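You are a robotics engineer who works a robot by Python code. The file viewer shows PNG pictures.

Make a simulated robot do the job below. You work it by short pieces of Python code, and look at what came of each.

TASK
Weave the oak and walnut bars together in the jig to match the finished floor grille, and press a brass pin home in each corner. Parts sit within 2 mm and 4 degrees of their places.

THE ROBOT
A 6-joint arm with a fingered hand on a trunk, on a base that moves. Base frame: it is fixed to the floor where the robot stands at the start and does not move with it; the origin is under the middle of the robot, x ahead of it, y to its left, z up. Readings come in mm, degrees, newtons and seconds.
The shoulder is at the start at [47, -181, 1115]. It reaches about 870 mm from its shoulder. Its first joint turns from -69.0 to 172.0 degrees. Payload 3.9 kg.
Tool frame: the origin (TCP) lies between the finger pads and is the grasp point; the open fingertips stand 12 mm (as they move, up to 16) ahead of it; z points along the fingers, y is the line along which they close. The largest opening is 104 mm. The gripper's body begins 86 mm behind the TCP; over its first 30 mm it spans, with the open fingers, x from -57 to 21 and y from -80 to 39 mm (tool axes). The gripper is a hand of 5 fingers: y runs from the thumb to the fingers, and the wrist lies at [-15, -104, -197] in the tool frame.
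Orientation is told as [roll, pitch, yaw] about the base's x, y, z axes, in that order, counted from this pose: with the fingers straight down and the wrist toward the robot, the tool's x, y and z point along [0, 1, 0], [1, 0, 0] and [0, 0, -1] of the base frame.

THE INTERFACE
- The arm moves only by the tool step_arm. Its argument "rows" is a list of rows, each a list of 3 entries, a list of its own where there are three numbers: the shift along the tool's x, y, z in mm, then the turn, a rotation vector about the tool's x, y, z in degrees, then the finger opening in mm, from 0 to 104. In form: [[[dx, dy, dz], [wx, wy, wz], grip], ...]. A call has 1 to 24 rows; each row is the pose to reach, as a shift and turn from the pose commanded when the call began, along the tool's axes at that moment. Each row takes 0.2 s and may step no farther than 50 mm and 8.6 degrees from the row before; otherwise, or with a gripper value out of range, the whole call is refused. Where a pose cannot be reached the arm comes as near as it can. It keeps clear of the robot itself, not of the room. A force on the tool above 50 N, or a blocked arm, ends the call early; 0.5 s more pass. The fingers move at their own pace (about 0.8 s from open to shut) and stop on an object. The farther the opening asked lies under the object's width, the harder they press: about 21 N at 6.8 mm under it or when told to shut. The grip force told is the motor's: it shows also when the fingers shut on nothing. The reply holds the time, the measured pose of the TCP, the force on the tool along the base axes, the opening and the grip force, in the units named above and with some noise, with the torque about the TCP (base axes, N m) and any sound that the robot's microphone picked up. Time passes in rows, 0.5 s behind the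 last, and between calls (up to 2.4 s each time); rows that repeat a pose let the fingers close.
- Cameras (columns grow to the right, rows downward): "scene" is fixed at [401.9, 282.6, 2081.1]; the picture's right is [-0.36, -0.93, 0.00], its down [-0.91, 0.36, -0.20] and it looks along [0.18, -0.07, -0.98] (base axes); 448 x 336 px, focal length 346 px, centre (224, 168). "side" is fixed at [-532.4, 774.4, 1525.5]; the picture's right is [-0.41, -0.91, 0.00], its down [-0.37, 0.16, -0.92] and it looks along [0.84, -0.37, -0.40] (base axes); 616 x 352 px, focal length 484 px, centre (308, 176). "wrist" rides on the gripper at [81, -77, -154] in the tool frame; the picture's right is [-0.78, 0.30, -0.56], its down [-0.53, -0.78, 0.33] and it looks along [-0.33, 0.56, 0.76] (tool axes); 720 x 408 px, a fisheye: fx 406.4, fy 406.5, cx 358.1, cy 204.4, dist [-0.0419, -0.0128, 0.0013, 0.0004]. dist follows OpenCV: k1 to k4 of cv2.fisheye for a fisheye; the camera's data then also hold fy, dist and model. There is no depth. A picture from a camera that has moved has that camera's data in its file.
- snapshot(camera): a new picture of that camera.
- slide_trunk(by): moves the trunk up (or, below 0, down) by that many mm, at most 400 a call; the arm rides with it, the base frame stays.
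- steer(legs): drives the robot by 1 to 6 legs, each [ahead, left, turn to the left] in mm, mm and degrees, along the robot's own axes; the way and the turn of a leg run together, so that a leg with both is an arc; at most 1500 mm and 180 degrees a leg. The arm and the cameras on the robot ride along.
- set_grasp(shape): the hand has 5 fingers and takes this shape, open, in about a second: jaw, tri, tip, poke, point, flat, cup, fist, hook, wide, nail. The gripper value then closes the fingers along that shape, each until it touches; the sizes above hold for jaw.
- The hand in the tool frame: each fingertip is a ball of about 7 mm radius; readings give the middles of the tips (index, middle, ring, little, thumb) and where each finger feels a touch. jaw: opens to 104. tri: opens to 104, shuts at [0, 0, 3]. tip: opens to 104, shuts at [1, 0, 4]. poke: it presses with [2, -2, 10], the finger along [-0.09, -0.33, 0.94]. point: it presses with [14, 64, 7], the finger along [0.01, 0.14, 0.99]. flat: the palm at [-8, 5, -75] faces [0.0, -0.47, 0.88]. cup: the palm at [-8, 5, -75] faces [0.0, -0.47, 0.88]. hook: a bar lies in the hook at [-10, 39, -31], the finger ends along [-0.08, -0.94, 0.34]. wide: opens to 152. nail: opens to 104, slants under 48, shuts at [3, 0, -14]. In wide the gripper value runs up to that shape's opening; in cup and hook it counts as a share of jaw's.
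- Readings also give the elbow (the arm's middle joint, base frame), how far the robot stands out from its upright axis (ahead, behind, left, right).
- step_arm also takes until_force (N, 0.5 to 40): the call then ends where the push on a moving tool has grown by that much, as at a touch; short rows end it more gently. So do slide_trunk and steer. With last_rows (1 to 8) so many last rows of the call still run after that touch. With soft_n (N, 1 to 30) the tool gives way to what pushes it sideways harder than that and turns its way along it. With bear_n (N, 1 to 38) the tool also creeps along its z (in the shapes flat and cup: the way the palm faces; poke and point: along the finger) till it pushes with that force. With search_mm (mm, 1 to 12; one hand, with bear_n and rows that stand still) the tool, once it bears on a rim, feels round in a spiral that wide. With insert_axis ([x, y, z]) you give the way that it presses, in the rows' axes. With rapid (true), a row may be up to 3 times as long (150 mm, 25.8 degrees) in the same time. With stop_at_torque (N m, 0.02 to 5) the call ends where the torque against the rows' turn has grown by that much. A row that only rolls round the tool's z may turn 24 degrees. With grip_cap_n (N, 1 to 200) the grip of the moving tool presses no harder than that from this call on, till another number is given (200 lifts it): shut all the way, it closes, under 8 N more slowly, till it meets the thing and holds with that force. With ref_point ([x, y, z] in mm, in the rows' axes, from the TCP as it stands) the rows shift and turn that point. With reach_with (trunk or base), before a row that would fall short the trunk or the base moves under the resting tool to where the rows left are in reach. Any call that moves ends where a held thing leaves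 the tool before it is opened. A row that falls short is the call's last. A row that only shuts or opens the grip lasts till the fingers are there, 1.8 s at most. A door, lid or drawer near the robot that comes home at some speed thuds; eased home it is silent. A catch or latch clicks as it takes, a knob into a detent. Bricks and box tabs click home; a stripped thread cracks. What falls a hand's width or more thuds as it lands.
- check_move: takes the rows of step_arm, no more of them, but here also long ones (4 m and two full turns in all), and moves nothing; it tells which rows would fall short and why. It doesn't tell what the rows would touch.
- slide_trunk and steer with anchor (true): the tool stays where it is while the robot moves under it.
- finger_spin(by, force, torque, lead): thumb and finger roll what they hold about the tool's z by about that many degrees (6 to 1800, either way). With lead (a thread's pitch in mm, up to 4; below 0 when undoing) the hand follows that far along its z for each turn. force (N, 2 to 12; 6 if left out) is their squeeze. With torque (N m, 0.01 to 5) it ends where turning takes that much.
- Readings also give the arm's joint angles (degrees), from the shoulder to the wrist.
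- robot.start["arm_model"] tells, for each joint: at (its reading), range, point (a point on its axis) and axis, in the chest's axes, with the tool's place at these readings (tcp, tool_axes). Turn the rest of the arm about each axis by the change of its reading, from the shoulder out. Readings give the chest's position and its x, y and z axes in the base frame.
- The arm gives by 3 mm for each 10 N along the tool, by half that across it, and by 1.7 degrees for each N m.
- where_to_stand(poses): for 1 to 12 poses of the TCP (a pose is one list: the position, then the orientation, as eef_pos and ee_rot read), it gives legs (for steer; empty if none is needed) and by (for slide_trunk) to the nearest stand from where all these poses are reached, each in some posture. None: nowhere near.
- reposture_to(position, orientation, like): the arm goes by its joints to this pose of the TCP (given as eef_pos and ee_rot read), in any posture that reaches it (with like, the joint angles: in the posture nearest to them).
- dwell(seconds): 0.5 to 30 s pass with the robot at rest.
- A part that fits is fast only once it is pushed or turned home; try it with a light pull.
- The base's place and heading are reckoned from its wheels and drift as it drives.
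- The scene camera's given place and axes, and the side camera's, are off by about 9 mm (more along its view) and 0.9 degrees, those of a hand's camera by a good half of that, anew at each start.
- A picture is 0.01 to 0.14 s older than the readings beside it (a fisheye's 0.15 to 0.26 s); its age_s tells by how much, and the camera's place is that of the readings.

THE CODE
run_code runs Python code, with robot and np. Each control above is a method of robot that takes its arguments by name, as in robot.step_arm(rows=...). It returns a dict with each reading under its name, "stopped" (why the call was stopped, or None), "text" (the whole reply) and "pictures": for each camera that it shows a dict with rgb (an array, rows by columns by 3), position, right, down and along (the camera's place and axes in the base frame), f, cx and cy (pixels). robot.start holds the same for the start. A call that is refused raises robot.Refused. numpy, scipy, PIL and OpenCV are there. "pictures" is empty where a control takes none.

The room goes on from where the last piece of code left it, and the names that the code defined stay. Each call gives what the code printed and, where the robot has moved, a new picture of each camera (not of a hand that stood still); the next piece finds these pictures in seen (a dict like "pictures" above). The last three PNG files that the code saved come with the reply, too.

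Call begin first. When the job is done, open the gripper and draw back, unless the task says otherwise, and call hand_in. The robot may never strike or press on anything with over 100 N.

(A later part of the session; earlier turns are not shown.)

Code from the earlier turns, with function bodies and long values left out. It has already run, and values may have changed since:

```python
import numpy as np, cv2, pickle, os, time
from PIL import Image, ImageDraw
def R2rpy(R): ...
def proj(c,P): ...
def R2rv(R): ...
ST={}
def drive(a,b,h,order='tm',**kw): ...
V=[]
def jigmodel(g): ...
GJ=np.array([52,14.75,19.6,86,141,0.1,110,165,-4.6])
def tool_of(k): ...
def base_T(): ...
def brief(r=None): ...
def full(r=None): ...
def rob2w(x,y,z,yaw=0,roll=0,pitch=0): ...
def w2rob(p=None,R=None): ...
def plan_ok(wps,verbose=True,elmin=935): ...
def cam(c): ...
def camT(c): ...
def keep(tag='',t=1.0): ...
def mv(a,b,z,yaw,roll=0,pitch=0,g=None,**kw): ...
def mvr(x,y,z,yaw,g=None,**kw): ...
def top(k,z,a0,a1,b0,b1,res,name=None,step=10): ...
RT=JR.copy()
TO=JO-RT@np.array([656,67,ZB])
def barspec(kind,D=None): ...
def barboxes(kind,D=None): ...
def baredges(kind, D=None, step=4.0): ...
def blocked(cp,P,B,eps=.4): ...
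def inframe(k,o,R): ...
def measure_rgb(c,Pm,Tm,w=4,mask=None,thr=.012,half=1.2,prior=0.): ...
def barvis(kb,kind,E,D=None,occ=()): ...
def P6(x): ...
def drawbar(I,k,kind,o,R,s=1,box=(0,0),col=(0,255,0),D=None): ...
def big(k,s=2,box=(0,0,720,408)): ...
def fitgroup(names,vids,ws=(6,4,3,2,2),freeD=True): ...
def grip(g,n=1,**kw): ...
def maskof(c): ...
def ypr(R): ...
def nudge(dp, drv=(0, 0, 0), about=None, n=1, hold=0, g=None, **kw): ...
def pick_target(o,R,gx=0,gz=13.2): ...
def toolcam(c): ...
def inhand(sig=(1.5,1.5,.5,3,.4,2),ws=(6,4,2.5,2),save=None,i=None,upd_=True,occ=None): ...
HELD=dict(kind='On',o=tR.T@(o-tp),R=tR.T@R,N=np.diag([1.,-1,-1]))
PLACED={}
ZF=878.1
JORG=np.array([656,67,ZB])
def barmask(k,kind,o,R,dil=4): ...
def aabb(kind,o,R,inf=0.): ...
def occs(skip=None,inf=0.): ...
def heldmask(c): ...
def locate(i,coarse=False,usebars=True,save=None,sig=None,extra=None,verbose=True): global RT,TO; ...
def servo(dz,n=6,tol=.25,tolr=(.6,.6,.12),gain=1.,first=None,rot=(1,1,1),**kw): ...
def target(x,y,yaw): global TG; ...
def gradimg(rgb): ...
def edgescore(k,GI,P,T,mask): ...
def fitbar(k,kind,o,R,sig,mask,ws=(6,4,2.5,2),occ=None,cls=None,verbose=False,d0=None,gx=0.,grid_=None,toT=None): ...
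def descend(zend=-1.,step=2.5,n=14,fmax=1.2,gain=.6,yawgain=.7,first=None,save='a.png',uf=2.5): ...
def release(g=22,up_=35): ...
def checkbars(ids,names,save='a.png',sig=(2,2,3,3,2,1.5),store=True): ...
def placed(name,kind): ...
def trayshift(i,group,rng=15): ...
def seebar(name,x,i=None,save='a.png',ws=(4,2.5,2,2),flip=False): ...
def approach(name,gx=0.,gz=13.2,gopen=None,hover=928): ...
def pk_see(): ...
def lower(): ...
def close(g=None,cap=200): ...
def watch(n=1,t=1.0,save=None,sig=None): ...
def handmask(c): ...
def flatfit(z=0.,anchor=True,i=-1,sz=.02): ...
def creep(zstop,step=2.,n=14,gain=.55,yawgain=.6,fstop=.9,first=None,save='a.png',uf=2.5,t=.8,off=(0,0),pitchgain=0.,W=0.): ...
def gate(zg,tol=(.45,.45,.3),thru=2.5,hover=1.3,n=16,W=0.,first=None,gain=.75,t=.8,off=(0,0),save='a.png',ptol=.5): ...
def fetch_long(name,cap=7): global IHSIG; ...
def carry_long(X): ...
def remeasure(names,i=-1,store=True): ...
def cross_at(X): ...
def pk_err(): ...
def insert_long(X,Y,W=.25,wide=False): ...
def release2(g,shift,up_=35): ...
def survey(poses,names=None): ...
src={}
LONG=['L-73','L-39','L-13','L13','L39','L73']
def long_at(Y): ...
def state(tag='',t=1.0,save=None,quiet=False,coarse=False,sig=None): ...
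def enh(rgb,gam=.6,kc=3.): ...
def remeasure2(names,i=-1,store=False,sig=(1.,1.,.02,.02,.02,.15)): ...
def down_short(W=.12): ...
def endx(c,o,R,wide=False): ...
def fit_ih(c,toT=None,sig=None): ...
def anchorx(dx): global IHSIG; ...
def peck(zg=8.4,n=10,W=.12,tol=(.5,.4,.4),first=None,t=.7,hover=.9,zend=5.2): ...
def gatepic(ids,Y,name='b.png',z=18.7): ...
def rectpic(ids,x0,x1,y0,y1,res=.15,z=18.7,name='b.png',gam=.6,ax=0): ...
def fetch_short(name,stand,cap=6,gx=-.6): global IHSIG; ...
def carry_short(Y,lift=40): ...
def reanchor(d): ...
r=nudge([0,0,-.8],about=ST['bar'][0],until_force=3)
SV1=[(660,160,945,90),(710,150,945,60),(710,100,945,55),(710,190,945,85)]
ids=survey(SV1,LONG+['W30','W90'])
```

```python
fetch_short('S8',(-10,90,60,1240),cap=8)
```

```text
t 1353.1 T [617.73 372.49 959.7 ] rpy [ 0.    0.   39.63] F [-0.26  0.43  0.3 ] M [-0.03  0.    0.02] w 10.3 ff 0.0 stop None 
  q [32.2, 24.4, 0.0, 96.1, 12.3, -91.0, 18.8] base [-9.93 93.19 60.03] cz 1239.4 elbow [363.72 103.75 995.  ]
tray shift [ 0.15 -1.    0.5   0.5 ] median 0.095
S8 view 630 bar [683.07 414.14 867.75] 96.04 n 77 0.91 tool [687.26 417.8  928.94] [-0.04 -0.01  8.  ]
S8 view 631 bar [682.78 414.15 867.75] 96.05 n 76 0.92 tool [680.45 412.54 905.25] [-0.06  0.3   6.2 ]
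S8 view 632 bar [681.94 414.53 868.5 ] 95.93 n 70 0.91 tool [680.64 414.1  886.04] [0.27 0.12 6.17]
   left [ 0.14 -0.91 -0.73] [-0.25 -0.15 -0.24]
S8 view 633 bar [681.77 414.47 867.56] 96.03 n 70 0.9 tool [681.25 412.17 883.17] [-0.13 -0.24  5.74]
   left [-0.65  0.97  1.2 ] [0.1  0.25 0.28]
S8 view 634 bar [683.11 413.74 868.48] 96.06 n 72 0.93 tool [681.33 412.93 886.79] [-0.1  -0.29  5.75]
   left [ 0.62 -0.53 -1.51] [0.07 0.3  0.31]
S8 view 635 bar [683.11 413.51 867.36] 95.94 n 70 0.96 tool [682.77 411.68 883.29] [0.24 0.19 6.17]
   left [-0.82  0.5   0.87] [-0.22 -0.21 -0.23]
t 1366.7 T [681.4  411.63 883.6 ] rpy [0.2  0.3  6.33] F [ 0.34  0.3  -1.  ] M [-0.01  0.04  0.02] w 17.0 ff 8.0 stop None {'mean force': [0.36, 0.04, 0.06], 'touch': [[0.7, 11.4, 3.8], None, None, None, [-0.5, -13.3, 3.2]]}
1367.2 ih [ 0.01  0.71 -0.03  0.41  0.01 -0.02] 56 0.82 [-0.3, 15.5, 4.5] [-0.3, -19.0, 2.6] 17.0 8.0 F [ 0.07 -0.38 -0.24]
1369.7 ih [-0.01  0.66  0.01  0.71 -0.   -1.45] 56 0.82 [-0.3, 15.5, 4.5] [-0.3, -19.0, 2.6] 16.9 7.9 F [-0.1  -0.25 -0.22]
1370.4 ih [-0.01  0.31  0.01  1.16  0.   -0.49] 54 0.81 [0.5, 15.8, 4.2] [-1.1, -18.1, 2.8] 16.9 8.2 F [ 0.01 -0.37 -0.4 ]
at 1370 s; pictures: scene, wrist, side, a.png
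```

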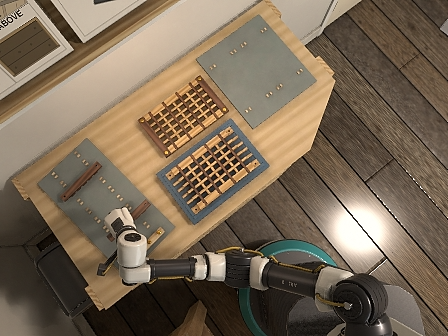

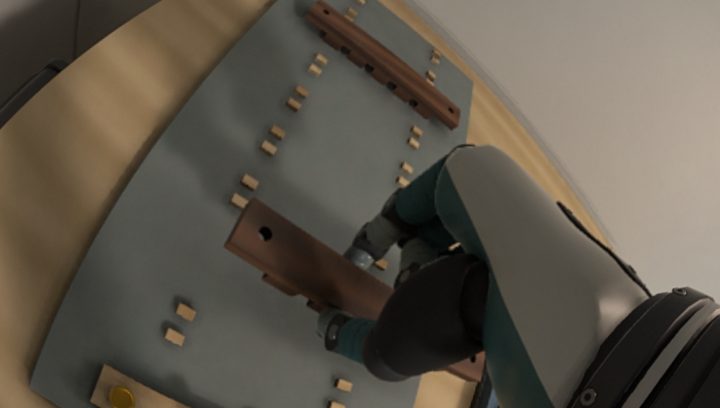

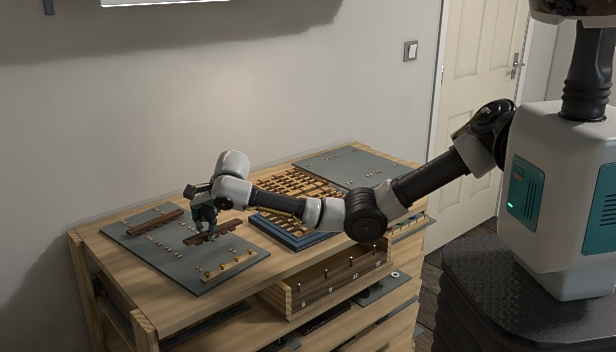

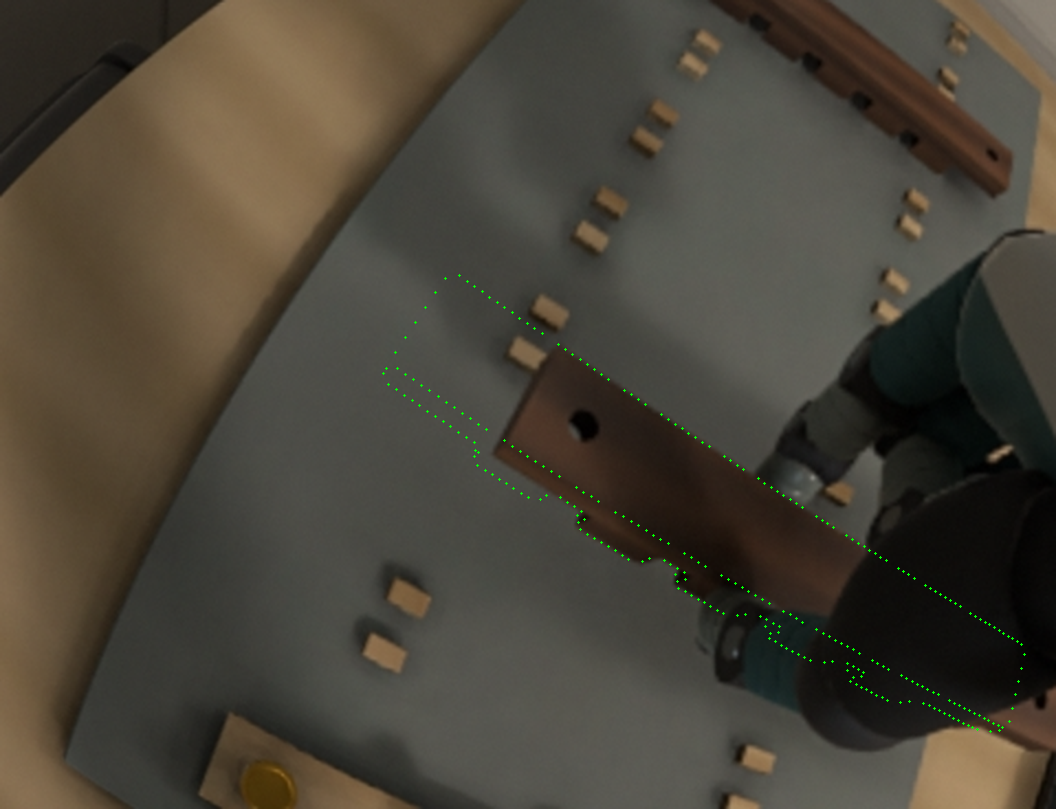

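```python
o,R=HELD['a']; HELD['a']=(o-R@[26.,0,0],R); HELD['gx']=25.4
IHSIG=(2,2,.3,3,3,5)
for i in (636,637,638):
    o,R,inf=fit_ih(V[i]); print(i,inf['d'],inf['n'],inf['inl'],inf['sd'])
watch(2,1.,save='a.png')
```

```text
636 [ 0.08  0.65 -0.1   0.4   0.41 -0.1 ] 78 0.95 [0.05 0.11 0.23 0.39 0.38 0.14]
637 [-0.39  0.56 -0.26  0.09 -2.25 -0.32] 79 0.84 [0.05 0.1  0.23 0.46 0.34 0.13]
638 [-0.49  0.16 -0.17  0.6  -2.16  0.73] 89 0.9 [0.04 0.1  0.21 0.48 0.17 0.08]
1371.4 ih [-0.64  0.15 -0.13  1.36 -2.12  1.25] 94 0.85 [0.0, 14.7, 3.9] [-0.5, -18.5, 2.8] 18.5 8.4 F [-0.16  0.33 -0.5 ]
1372.4 ih [-0.54  0.5   0.01  0.7  -2.47  1.65] 93 0.86 [0.0, 14.7, 3.9] [-0.5, -18.5, 2.8] 18.5 8.3 F [ 0.18  0.26 -0.26]
at 1372 s; pictures: scene, wrist, side, a.png
```

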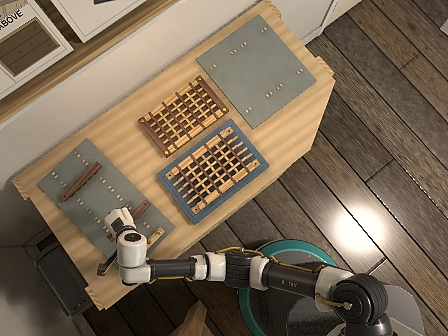

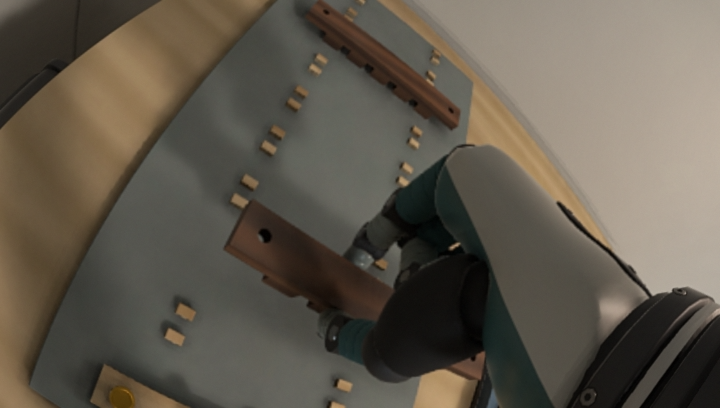

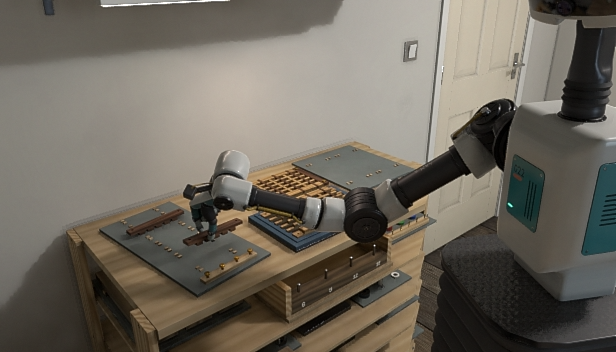

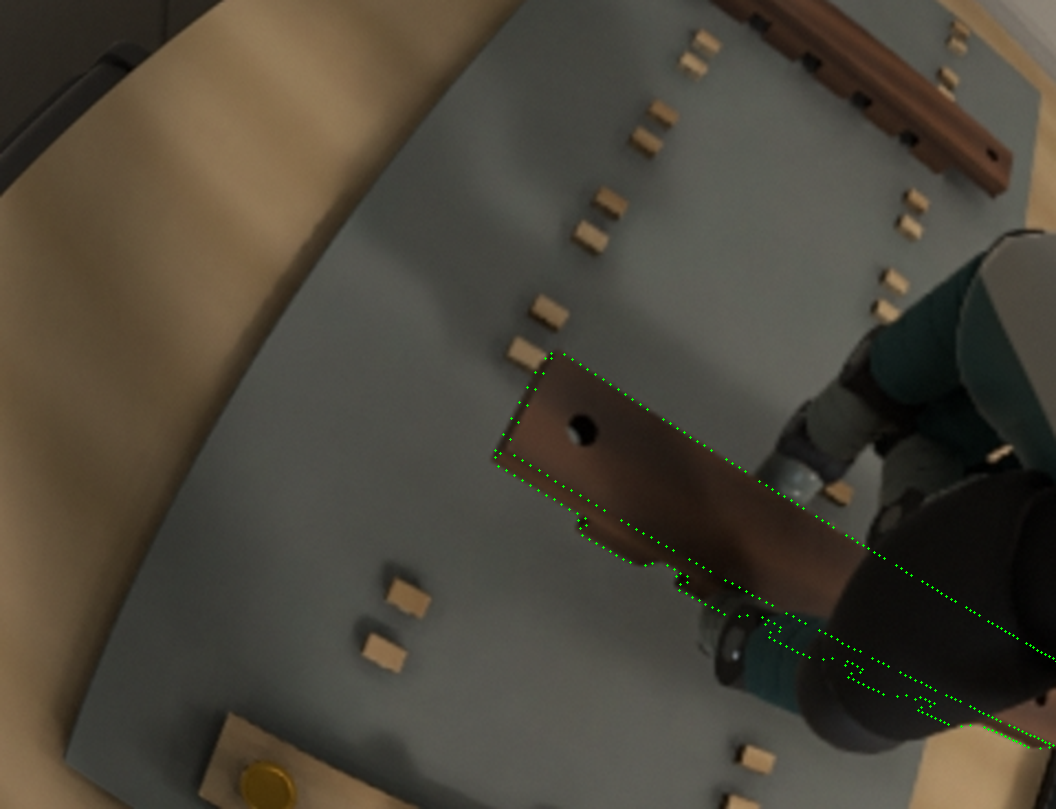

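```python
def carry_short(Y,lift=40,a=20):
    if lift: r=nudge([0,0,lift],n=3)
    mvr(560,-380,965,0,v=20,w=5); mvr(545,-360,965,40,v=20,w=5)
    drive(a,Y-55,44,'tm'); full()
    target(0,Y,180); return state(coarse=True,save='a.png')
fr=carry_short(128,a=-3)
dx,dy,a=long_at(128); target(dx,128+.2,180.05)
fr=servo(30,n=3,tol=1,tolr=(1.5,.5,.8),t=.8,save='a.png')
remeasure2(LONG)
```

```text
t 1380.3 T [640.71 194.19 966.2 ] rpy [ 0.3  -0.1  84.33] F [ 0.46 -1.26 -0.2 ] M [-0.01  0.02  0.01] w 18.5 ff 8.3 stop None {'touch': [[0.0, 10.8, 3.8], None, None, None, [-0.1, -13.4, 2.7]]}
  q [36.6, 33.5, 0.0, 91.2, 56.6, -95.0, -31.2] base [-1.56 68.32 44.23] cz 1239.2 elbow [ 395.53  -53.32 1029.4 ]
641 err [ 7.37 -6.4  69.31] rot [ 5.54  2.19 -7.35] | ih [ 0.68  1.28 -5.18 -1.39] 0.61 jig 0.93 F [-0.04 -0.29 -0.1 ]
long at 128 dx [-0.19  0.3   0.09  0.26 -0.03  0.13] dy [ 0.12 -0.44 -0.42 -0.42 -0.56  0.53] -> dx 0.14 (spread 0.33) dy -0.17 yaw 0.16 (spread 1.00)
642 err [ 6.59 -6.37 69.05] rot [ 5.09  2.8  -7.2 ] | ih [ 1.24  1.26 -4.69 -1.22] 0.71 jig 0.92 F [-0.1  -0.08 -0.19]
643 err [-0.64  2.02 30.63] rot [-4.56  0.54  0.9 ] | ih [ 1.14  0.45 -0.24 -0.02] 0.76 jig 0.88 F [-0.14  0.02 -0.08]
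644 err [ 0.05 -0.32 30.34] rot [-1.63 -0.05  0.22] | ih [ 1.19  0.53  1.2  -0.02] 0.82 jig 0.89 F [ 0.14 -0.3  -0.42]
645 err [-0.12 -0.6  30.12] rot [-0.78  0.11  0.1 ] | ih [ 1.22  0.53  1.95 -0.04] 0.83 jig 0.9 F [ 0.03  0.07 -0.51]
   L-73 [-0.39 -0.34] -0.09 n 46 0.93 sd [0.13 0.1  0.09]
   L-39 [0.27 0.14] 0.01 n 39 0.95 sd [0.2  0.24 0.12]
   L-13 [ 0.29 -0.53] 0.07 n 27 0.89 sd [0.22 0.18 0.13]
   L13 [ 0.44 -0.65] -0.01 n 13 0.92 sd [0.27 0.19 0.15]
   L39 [ 0.48 -0.56] 0.25 n 5 0.6 sd [0.35 1.   0.15]
   L73 [ 0.4  -0.37] 0.12 n 14 0.86 sd [0.33 0.23 0.14]
at 1388 s; pictures: scene, wrist, side, a.png
```

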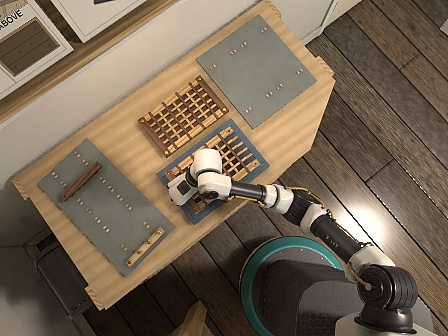

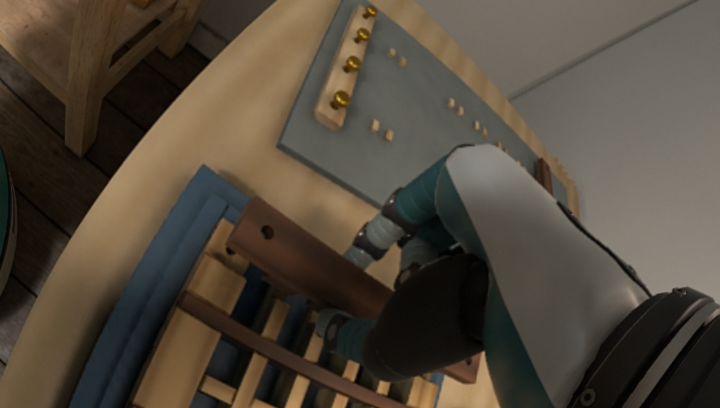

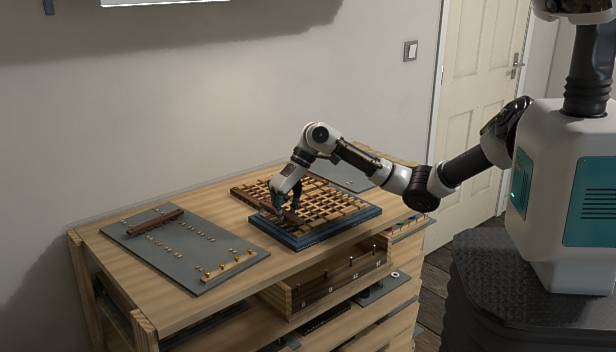

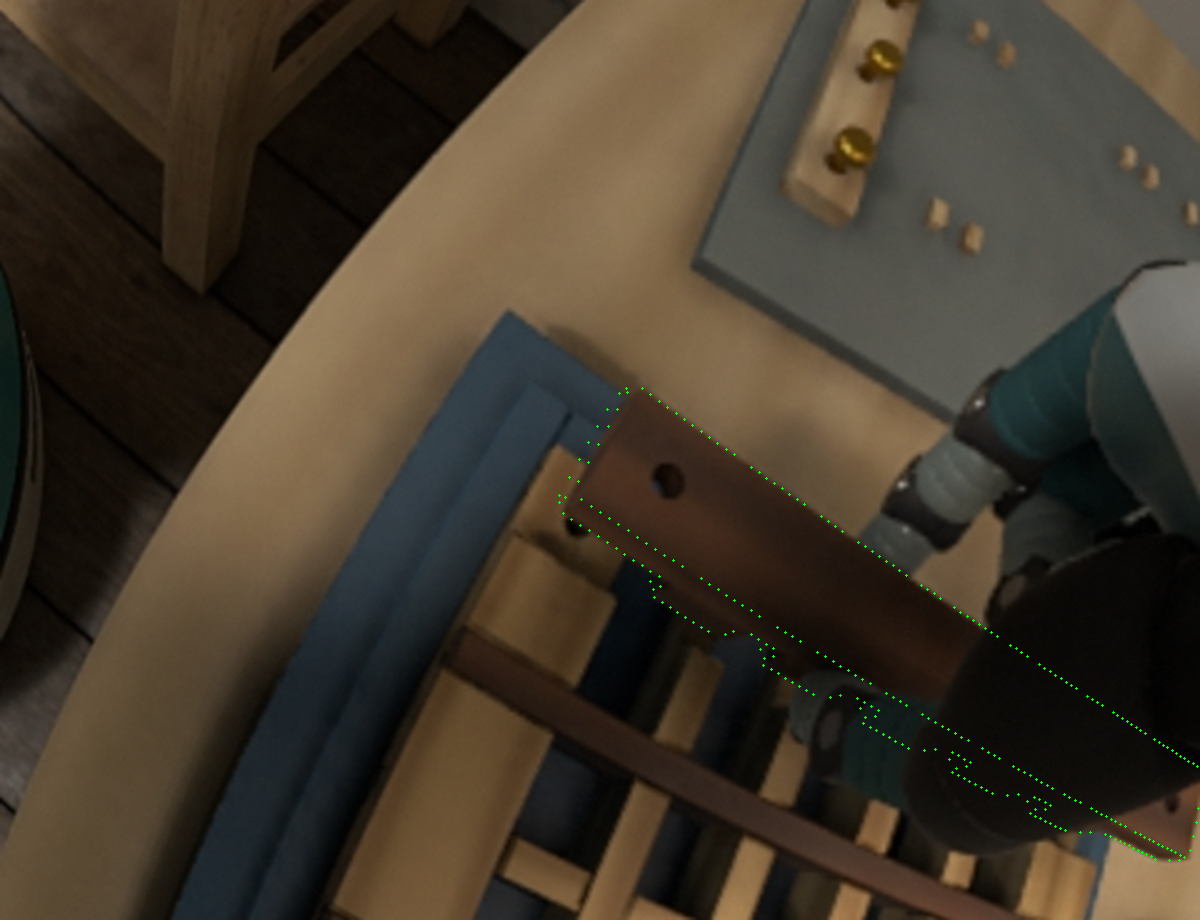

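```python
open('h36.py','w').write('''
def circfit(k,o,R,r0,w=2.5,mask=None,n=24,fixr=False,its=3):
    # circle in the plane through o with axes R; returns centre offset in that plane, radius, inliers
    cx=np.zeros(2); r=r0; th=np.arange(n)*2*np.pi/n; U=np.c_[np.cos(th),np.sin(th),0*th]; T=np.c_[-np.sin(th),np.cos(th),0*th]
    for it in range(its):
        P=(np.r_[cx,0]+r*U)@R.T+o; uv,nn,b,ok=measure_rgb(k,P,T@R.T,w=w if it==0 else 2,mask=mask,half=.6)
        if ok.sum()<6: return None
        x=np.r_[cx,r]; f=lambda x:((proj(k,(np.r_[x[:2],0]+x[2]*U[ok])@R.T+o)-uv[ok])*nn[ok]).sum(1)
        for j in range(5):
            rr=f(x); J=np.stack([(f(x+np.eye(3)[q]*.01)-rr)/.01 for q in range(3)],1); wt=1/(1+(rr/(.4 if j else 2))**2)
            pr=np.diag([.01,.01,1e3 if fixr else .01]); x=x-np.linalg.solve(J.T@(J*wt[:,None])+pr,J.T@(wt*rr)+pr@np.r_[0,0,x[2]-r0])
        cx,r=x[:2],x[2]
    return cx,r,int((np.abs(f(x))<.5).sum()),int(ok.sum())
''')
exec(open('h36.py').read())
for i,(X,Y) in [(591,(-73,-128)),(573,(-73,-128)),(595,(-73,-128)),(629,(-73,128)),(622,(-73,128)),(627,(-73,128)),(593,(73,-128)),(594,(73,-128)),(628,(73,128)),(594,(-73,-128))]:
    k=dict(V[i]['kT'],rgb=V[i]['rgb']); print(i,(X,Y),circfit(k,np.array([656+X,67+Y,ZF+9.0]),np.eye(3),2.6))
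t=open('h34.py').read().replace("if HELD['kind'][0]=='W':","if HELD['kind']=='Wn':"); open('h34.py','w').write(t); exec(t)
IHSIG=(2,2,.3,1.5,3,5)
for i in range(636,646):
    c=V[i]; toT=tool_of(dict(c['kT'])) if 'kT' in c else None; o,R,inf=fit_ih(c,toT); k=toolcam(c)
    print(i,inf['d'],inf['inl'],circfit(k,o+R@[73,0,18.7],R,2.6),circfit(k,o+R@[-73,0,18.7],R,2.6,fixr=True,w=2))
```

```text
591 (-73, -128) (array([-0.72,  0.61]), np.float64(3.127014594158217), 24, 24)
573 (-73, -128) (array([-0.53,  0.38]), np.float64(3.0882113665835456), 24, 24)
595 (-73, -128) (array([-0.42,  0.1 ]), np.float64(3.077701017145817), 24, 24)
629 (-73, 128) (array([-0.53,  0.18]), np.float64(3.062271357354366), 24, 24)
622 (-73, 128) (array([-0.61,  0.66]), np.float64(3.1045578696773823), 24, 24)
627 (-73, 128) (array([-0.05,  0.23]), np.float64(3.0993024396284388), 24, 24)
593 (73, -128) (array([ 0.62, -0.08]), np.float64(3.008201174673078), 23, 24)
594 (73, -128) (array([0.51, 0.24]), np.float64(2.9678700780995144), 24, 24)
628 (73, 128) (array([0.39, 0.49]), np.float64(2.8311170373655643), 24, 24)
594 (-73, -128) (array([-0.61,  0.18]), np.float64(3.052724063904488), 24, 24)
636 [ 0.17  0.67 -0.06  0.44  0.4  -0.09] 0.96 (array([-0.3 ,  0.05]), np.float64(3.12329479993147), 24, 24) (array([0.06, 0.18]), np.float64(2.604066540866176), 20, 24)
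637 [-0.19  0.6  -0.09  0.18 -1.19 -0.77] 0.84 (array([-0.3 , -0.04]), np.float64(3.160529155004987), 18, 23) (array([2.3 , 0.33]), np.float64(2.60117777614559), 23, 24)
638 [-0.5   0.16 -0.17  0.46 -2.15  0.74] 0.89 (array([-0.14, -0.22]), np.float64(3.0674682106974007), 18, 24) (array([-0.09,  0.25]), np.float64(2.6006066685524574), 17, 23)
639 [-0.64  0.16 -0.11  1.05 -2.12  1.26] 0.84 (array([-0.03, -0.08]), np.float64(3.1444567969457973), 19, 24) (array([-0.04,  0.31]), np.float64(2.5991288299118582), 20, 23)
640 [-0.62  0.45 -0.09  0.44 -2.39  1.62] 0.87 (array([-0.07,  0.04]), np.float64(3.1613686732030217), 21, 23) (array([-0.22,  0.46]), np.float64(2.5989505440750396), 18, 22)
641 [-0.78  1.46  0.1  -0.91 -0.8  -2.53] 0.49 (array([-0.55, -0.22]), np.float64(3.1697690465461394), 20, 22) (array([1.95, 1.35]), np.float64(2.601184512335381), 5, 13)
642 [-0.72  1.48  0.11 -0.38 -0.23 -2.87] 0.48 (array([-0.73, -0.13]), np.float64(3.152097183842412), 20, 24) (array([-2.13, -0.18]), np.float64(2.5984742945925317), 7, 23)
643 [-0.27  0.52 -0.02  0.3  -3.95  0.25] 0.84 (array([-0.2 , -0.25]), np.float64(3.108195550643256), 21, 24) (array([-0.38,  0.32]), np.float64(2.602247616670726), 19, 23)
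644 [-0.31  0.49 -0.09  1.35 -4.08  0.18] 0.87 (array([-0.24, -0.12]), np.float64(3.1390321368868013), 21, 24) (array([-0.51,  0.36]), np.float64(2.6009588906979957), 18, 24)
645 [-0.29  0.44 -0.13  1.69 -4.09  0.16] 0.85 (array([-0.29, -0.07]), np.float64(3.1561831781349143), 21, 24) (array([-0.42,  0.4 ]), np.float64(2.6014077974738803), 20, 24)
at 1388 s; pictures: none, as the robot has not moved
```

```python
reanchor([-.3,.45,0,1.0,-4.08,0]); IHSIG=(1.5,1.5,.3,1.5,2,5)
target(0.15,128+.35,180.05)
fr=state(t=.6); fr=creep(21.5,step=4,W=.4,pitchgain=.6,first=fr)
fr=gate(18.7,tol=(.7,.7,.7),W=.4,first=fr,hover=2,thru=3,ptol=.6)
if fr is not None: fr=creep(11,first=fr,W=.4,pitchgain=.4)
```

```text
646 err [ 1.4  -0.53 29.81] rot [-0.65  0.69  0.34] | ih [-0.01  0.05  0.84  0.17] 0.86 jig 0.88 F [ 0.17 -0.23 -0.07]
647 err [-0.    0.37 25.02] rot [-0.37  0.46 -0.12] | ih [0.01 0.08 1.17 0.15] 0.89 jig 0.88 F [ 0.25  0.27 -0.35]
648 err [ 0.46 -0.23 21.15] rot [-0.16 -0.17 -0.15] | ih [-0.01  0.08  1.08  0.15] 0.88 jig 0.86 F [ 0.14  0.18 -0.39]
  go
649 err [-0.44  0.73 15.27] rot [0.13 0.59 0.81] | ih [ 0.2  -0.09  0.82  1.07] 0.9 jig 0.86 F [-0.12  0.37 -0.32]
  through
650 err [ 0.39 -0.06 11.87] rot [0.08 0.55 0.9 ] | ih [ 0.28 -0.23  0.88  1.19] 0.88 jig 0.91 F [-0.21  0.11 -0.28]
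651 err [ 1.11 -0.26 11.94] rot [-0.31  0.06 -2.6 ] | ih [ 0.39 -0.88  1.31 -1.5 ] 0.84 jig 0.84 F [ 0.08  0.18 -0.46]
652 err [ 0.08 -0.21 11.03] rot [-0.09  0.21 -0.06] | ih [ 0.16 -0.69  1.16 -0.18] 0.89 jig 0.93 F [-0.25  0.47 -0.17]
at 1397 s; pictures: scene, wrist, side, a.png
```

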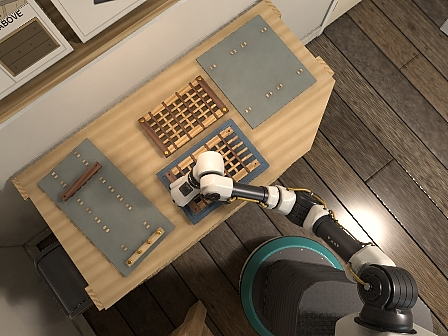

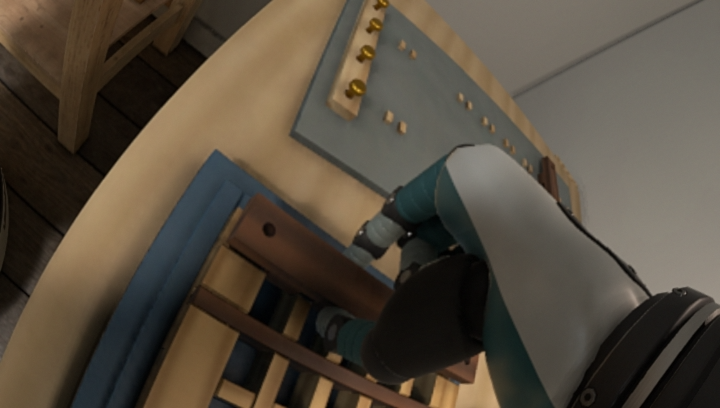

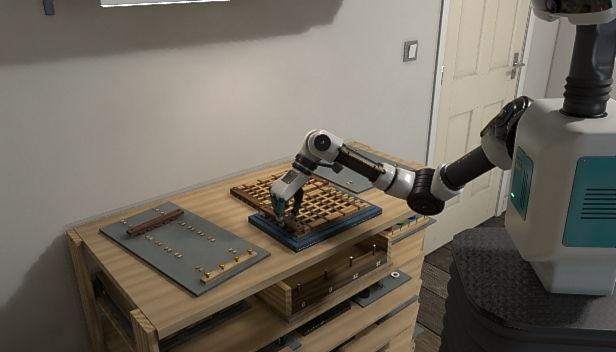

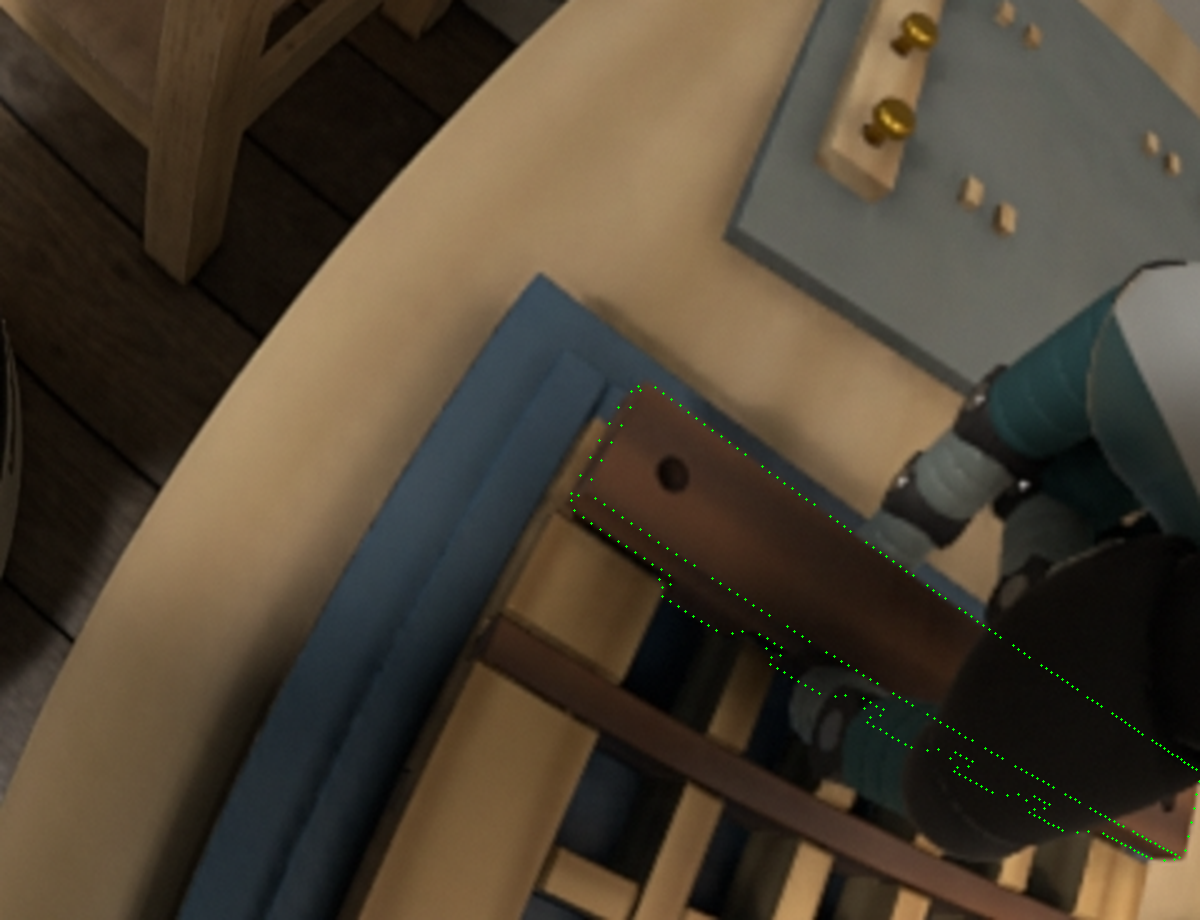

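```python
fr=gate(9.0,tol=(.45,.5,.35),W=.4,hover=1.5,thru=2.5,ptol=.6,n=8,first=fr,gain=.6)
```

```text
go
653 err [-0.13 -0.24  7.92] rot [ 0.01 -0.74 -0.29] | ih [ 0.12 -1.08  1.01 -0.48] 0.89 jig 0.88 F [-0.38  0.44  0.34]
  touch, lift
654 err [ 2.43 -0.5  10.1 ] rot [-0.22 -0.05 -0.23] | ih [ 0.17 -1.03  1.27 -0.51] 0.79 jig 0.81 F [-0.27  0.67 -0.81]
LOCATE POOR
655 err [1.39 1.9  7.55] rot [0.68 0.82 2.27] | ih [-0.41 -0.6   0.37  1.64] 0.82 jig 0.45 F [ 1.31  0.41 -0.38]
poor fit
at 1402 s; pictures: scene, wrist, side, a.png
```

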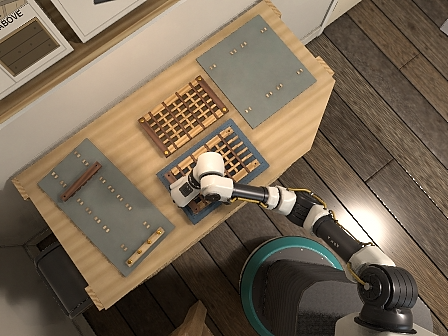

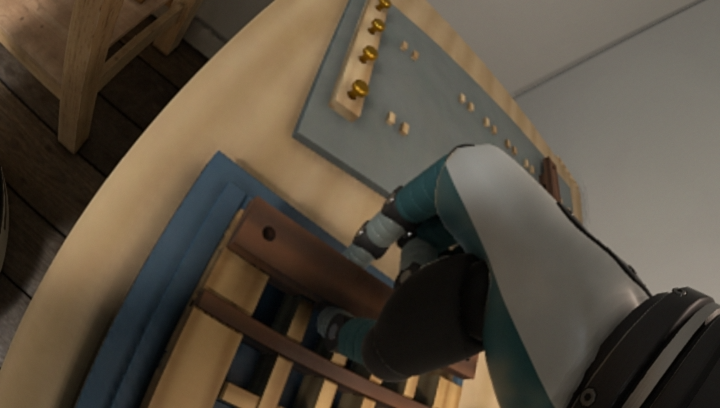

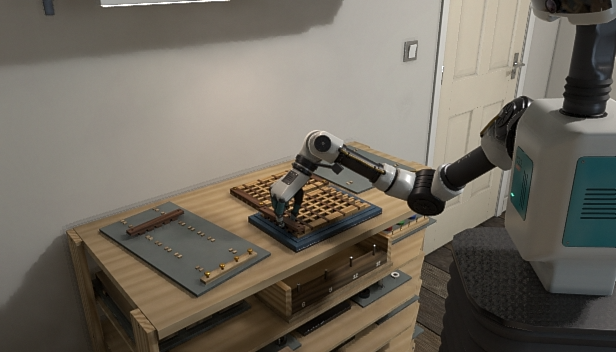

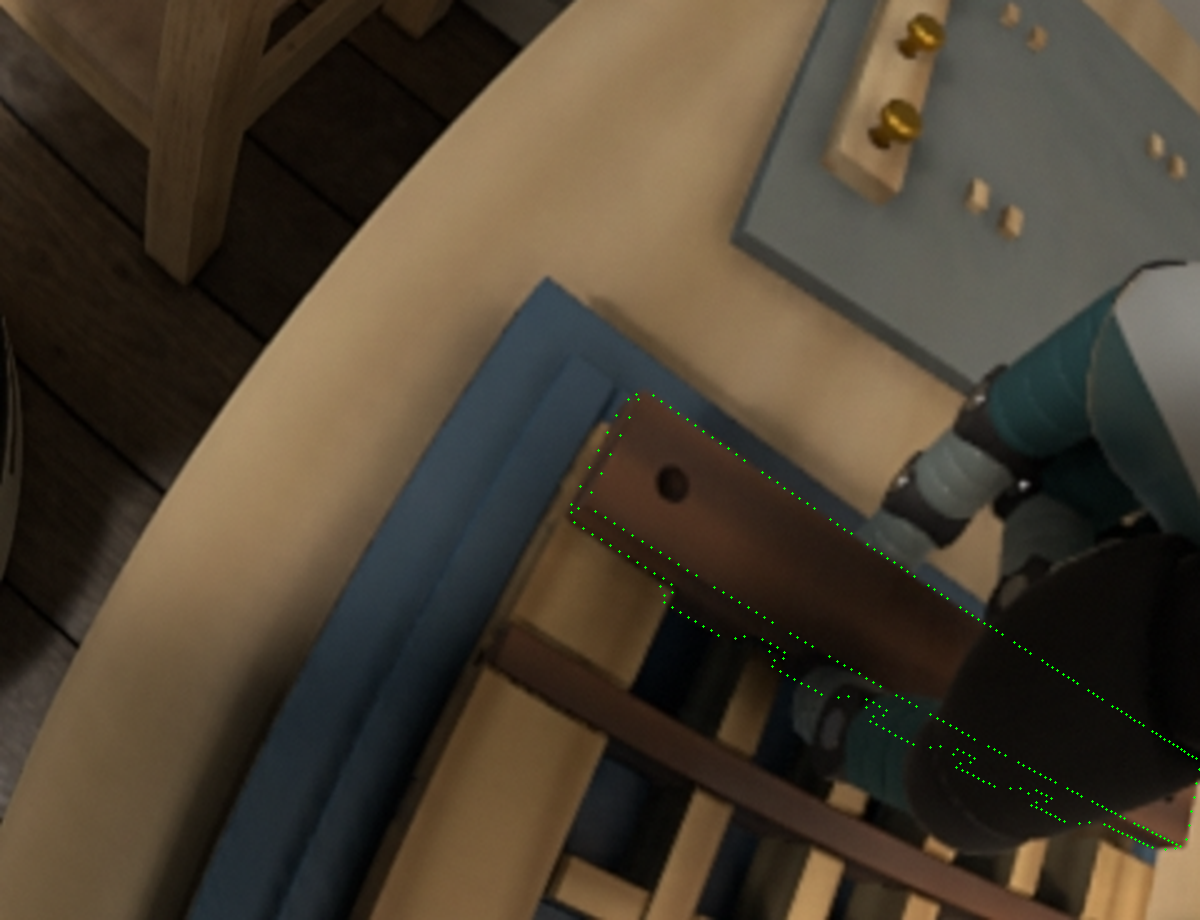

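```python
def showloc(i,name):
    k=dict(V[i]['kT'],rgb=(255*(V[i]['rgb']/255.)**.6).astype(np.uint8)); I=big(k,3,(60,130,500,408)); dr=ImageDraw.Draw(I)
    E,kind=jigmodel(GJ); P=E[:,:3]+JORG; ok=~blocked(k['position'],P,occs(inf=1.5),eps=0); u=(proj(k,P[ok])+.5-[60,130])*3
    for q in u: dr.ellipse([q[0]-1,q[1]-1,q[0]+1,q[1]+1],fill=(255,0,0))
    for n in LONG+['W90']: drawbar(I,k,*PLACED[n],3,(60,130))
    I.save(name)
showloc(653,'a.png'); showloc(654,'b.png'); showloc(655,'c.png')
for i in range(643,656):
    c=V[i]; tp,tR=tool_of(c['kT']); tb,_=tool_of(cam(c)); print(i,tp,R2rpy(tR),tb,round(c['inl'],2))
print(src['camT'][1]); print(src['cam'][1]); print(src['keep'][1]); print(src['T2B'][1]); print(TO,ypr(RT))
```

```text
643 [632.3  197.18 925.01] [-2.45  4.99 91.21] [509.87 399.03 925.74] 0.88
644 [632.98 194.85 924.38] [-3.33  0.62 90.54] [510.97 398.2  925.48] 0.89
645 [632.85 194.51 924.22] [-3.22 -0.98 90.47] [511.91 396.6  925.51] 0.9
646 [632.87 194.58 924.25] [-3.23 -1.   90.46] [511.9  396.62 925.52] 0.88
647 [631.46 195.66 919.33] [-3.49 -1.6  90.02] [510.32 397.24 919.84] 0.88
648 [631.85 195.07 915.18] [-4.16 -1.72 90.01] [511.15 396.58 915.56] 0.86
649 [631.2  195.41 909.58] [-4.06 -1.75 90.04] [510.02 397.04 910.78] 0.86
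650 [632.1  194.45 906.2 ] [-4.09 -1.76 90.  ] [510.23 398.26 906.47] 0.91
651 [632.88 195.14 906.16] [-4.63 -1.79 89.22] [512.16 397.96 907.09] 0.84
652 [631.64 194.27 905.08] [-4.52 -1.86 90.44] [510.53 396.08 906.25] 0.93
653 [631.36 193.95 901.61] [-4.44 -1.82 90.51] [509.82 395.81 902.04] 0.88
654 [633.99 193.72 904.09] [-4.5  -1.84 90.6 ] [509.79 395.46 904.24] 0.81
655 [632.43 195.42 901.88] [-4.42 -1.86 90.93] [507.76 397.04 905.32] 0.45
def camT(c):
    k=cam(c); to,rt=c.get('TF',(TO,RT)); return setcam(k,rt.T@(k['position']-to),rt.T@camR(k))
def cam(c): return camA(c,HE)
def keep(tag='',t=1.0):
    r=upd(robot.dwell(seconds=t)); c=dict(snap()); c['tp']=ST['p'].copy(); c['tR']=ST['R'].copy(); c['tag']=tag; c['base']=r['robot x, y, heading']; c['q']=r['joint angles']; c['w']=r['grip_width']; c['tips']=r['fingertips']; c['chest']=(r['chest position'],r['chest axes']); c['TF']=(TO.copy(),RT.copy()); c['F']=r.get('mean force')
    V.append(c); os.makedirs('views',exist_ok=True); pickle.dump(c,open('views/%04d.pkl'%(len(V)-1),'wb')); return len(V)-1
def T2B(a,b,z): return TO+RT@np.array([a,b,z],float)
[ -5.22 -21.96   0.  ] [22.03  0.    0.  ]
at 1402 s; pictures: a.png, b.png, c.png
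```

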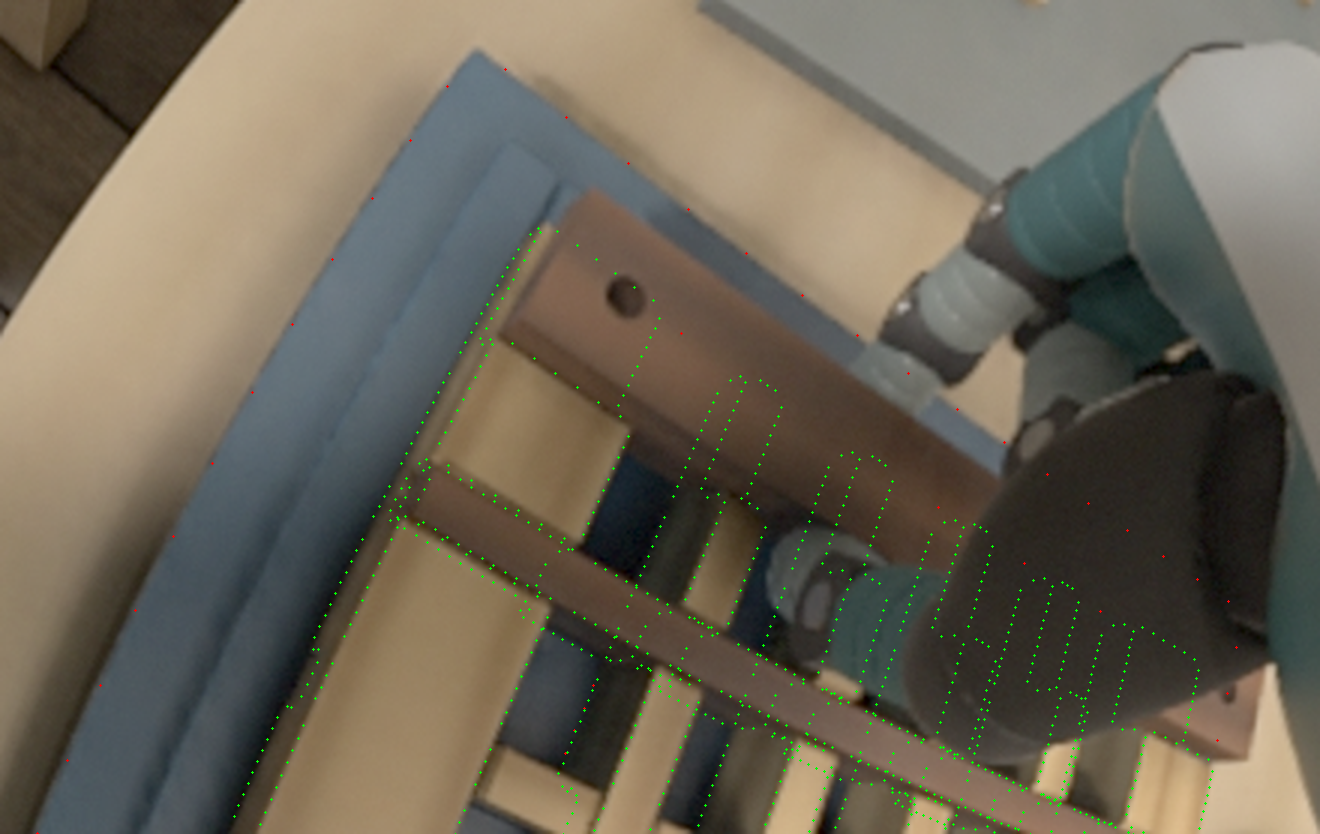

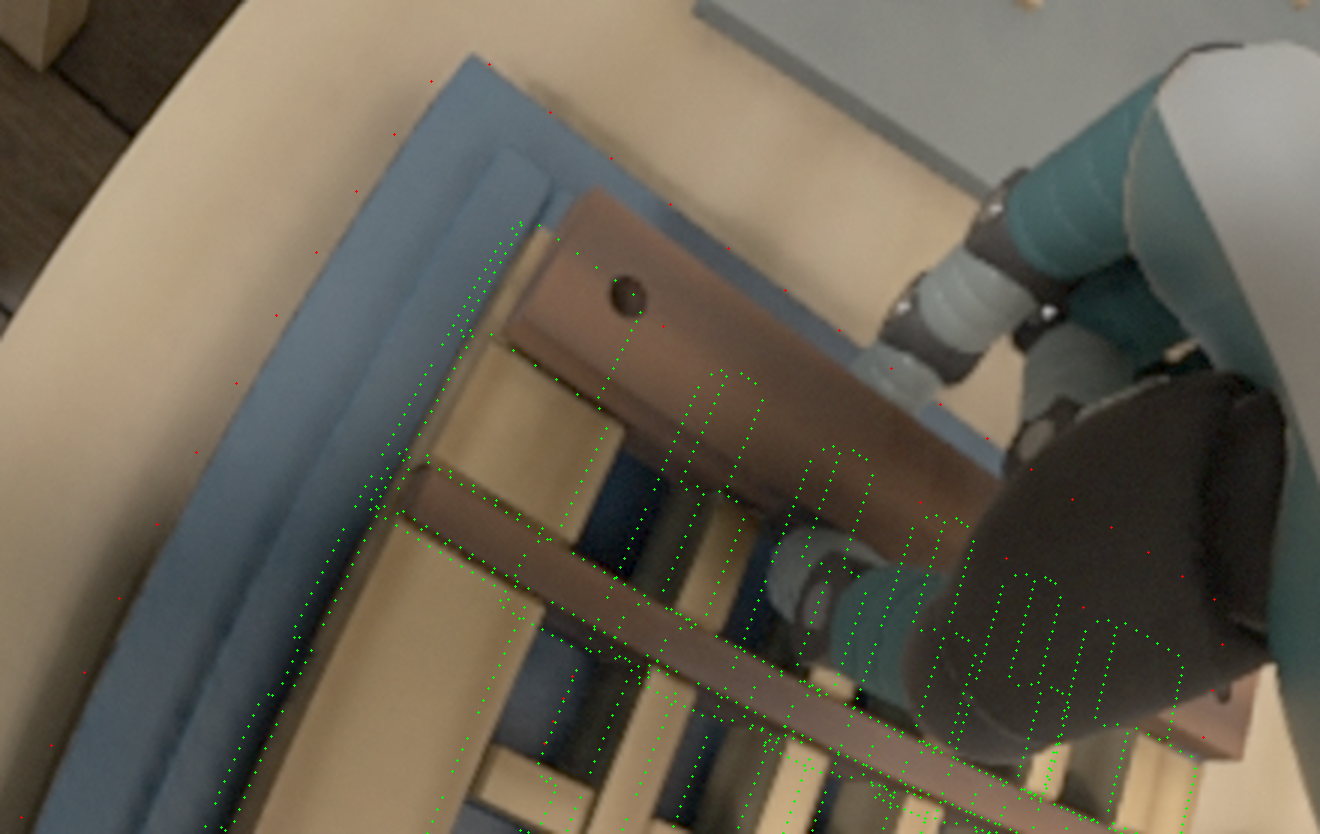

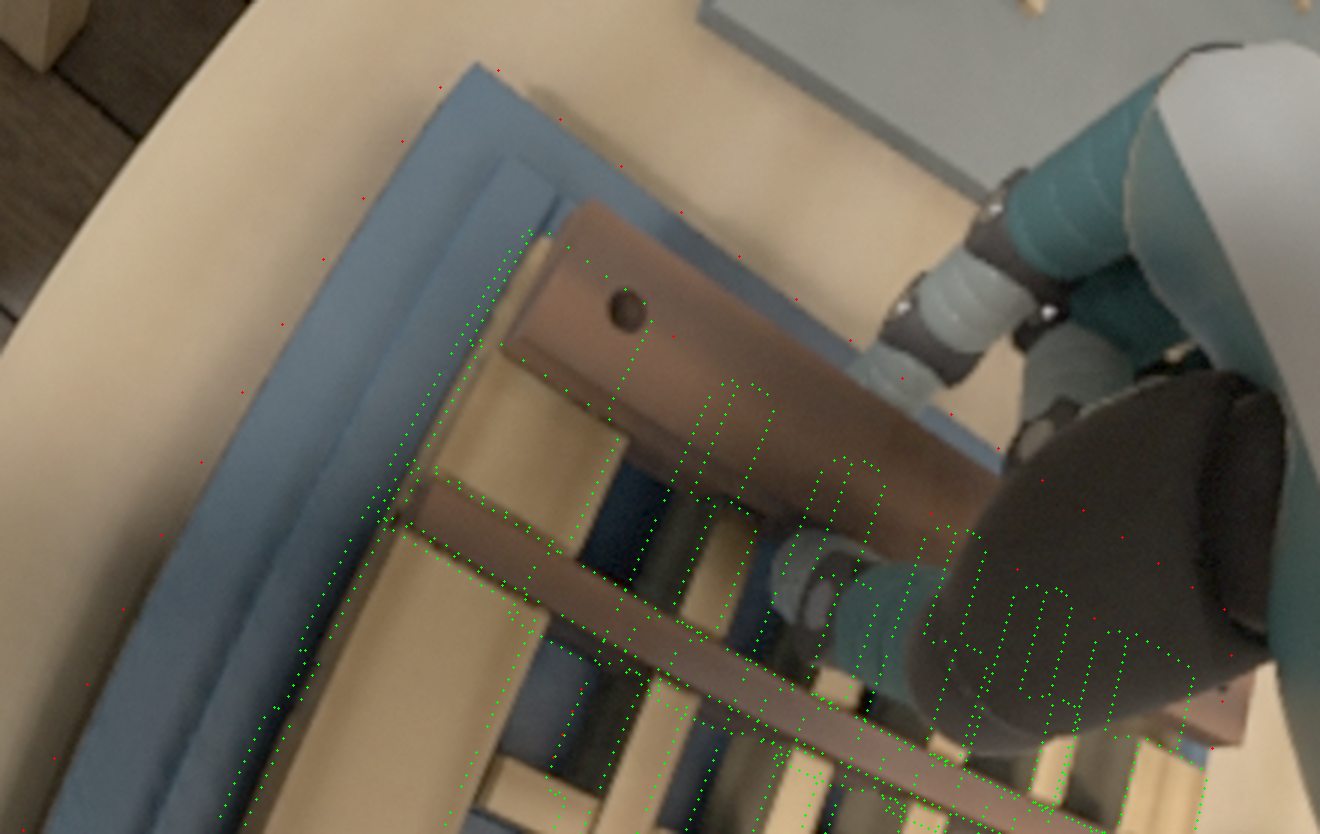

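```python
t=src['locate'][1]
t=t.replace("    for w in ([22,12,7,4,2.5,2] if coarse else [6,4,2.5,2]):","""    if not coarse and len(PLACED)>8:
        Pq=[];Tq=[]
        for nm,(kd,o,R) in PLACED.items():
            Eb=baredges(kd,step=5.); kb=inframe(k0,o,R); vis,fa,fb=barvis(kb,kd,Eb); Pw=Eb[:,:3]@R.T+o
            vis&=(((np.abs(fa)>.15)&(np.abs(fb)>.15))|((fa<0)&(fb>.3)))&np.isin(Eb[:,12],(0,1,3,4))&~blocked(k0['position'],Pw,occs(nm,1.2),eps=0)
            Pq.append(Pw[vis]); Tq.append(Eb[vis,3:6]@R.T)
        Pq=np.concatenate(Pq); Tq=np.concatenate(Tq); GI=gradimg(c['rgb']); g_=np.arange(-3,3.1,.5)
        b_=max((edgescore(k0,GI,Pq-[a,b,0],Tq,mask),a,b) for a in g_ for b in g_); d[:2]=b_[1:]; wl=[3,2.5,2]
    else: wl=[6,4,2.5,2]
    for w in ([22,12,7,4,2.5,2] if coarse else wl):""")
open('h37.py','w').write(t); exec(t)
TO,RT=[x.copy() for x in V[654]['TF']]
V[655]['TF']=(TO.copy(),RT.copy())
for i in (646,651,652,653,654,655):
    k=locate(i); c=V[i]; o,R,inf=fit_ih(c,tool_of(k)); tp,tR=tool_of(k); ob=tp+tR@(o+R@[0,0,11])-[0,0,11]
    print('   ',ob-TG['o'],np.degrees(R2rv(tR@R@TG['R'].T)),RT.T@np.array(c['F']))
showloc(655,'a.png')
```

```text
locate 646 d [-0.01  0.03 -1.23 -0.02  0.02 -0.01] n 8 113 inl 0.88 sd [0.15 0.1  0.34 0.09]
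    [ 1.4  -0.53 29.82] [-0.64  0.68  0.34] [ 0.17 -0.23 -0.07]
locate 651 d [-0.83  1.7  -0.97 -0.01 -0.01  0.02] n 11 101 inl 0.9 sd [0.16 0.1  0.31 0.09]
    [ 1.11 -0.25 11.87] [-0.31  0.04 -2.57] [ 0.08  0.18 -0.46]
locate 652 d [ 0.86  0.24 -1.05 -0.03  0.03 -0.03] n 6 92 inl 0.9 sd [0.17 0.12 0.32 0.1 ]
    [ 0.04 -0.21 11.11] [-0.1   0.22 -0.05] [-0.25  0.47 -0.17]
locate 653 d [ 0.76 -0.28 -0.44 -0.    0.02  0.13] n 10 88 inl 0.88 sd [0.17 0.12 0.32 0.11]
    [-0.14 -0.25  7.92] [-0.03 -0.71 -0.28] [-0.38  0.44  0.34]
locate 654 d [ 0.14  0.23 -0.58  0.02  0.    0.01] n 8 89 inl 0.84 sd [0.17 0.11 0.33 0.1 ]
    [-0.24 -0.41  9.73] [-0.21 -0.07 -0.33] [-0.27  0.67 -0.81]
locate 655 d [-0.09 -1.16 -1.47 -0.02  0.03 -0.15] n 8 87 inl 0.9 sd [0.17 0.12 0.33 0.1 ]
    [-0.84  1.1   9.49] [0.77 0.76 1.81] [ 1.31  0.4  -0.38]
at 1402 s; pictures: a.png
```

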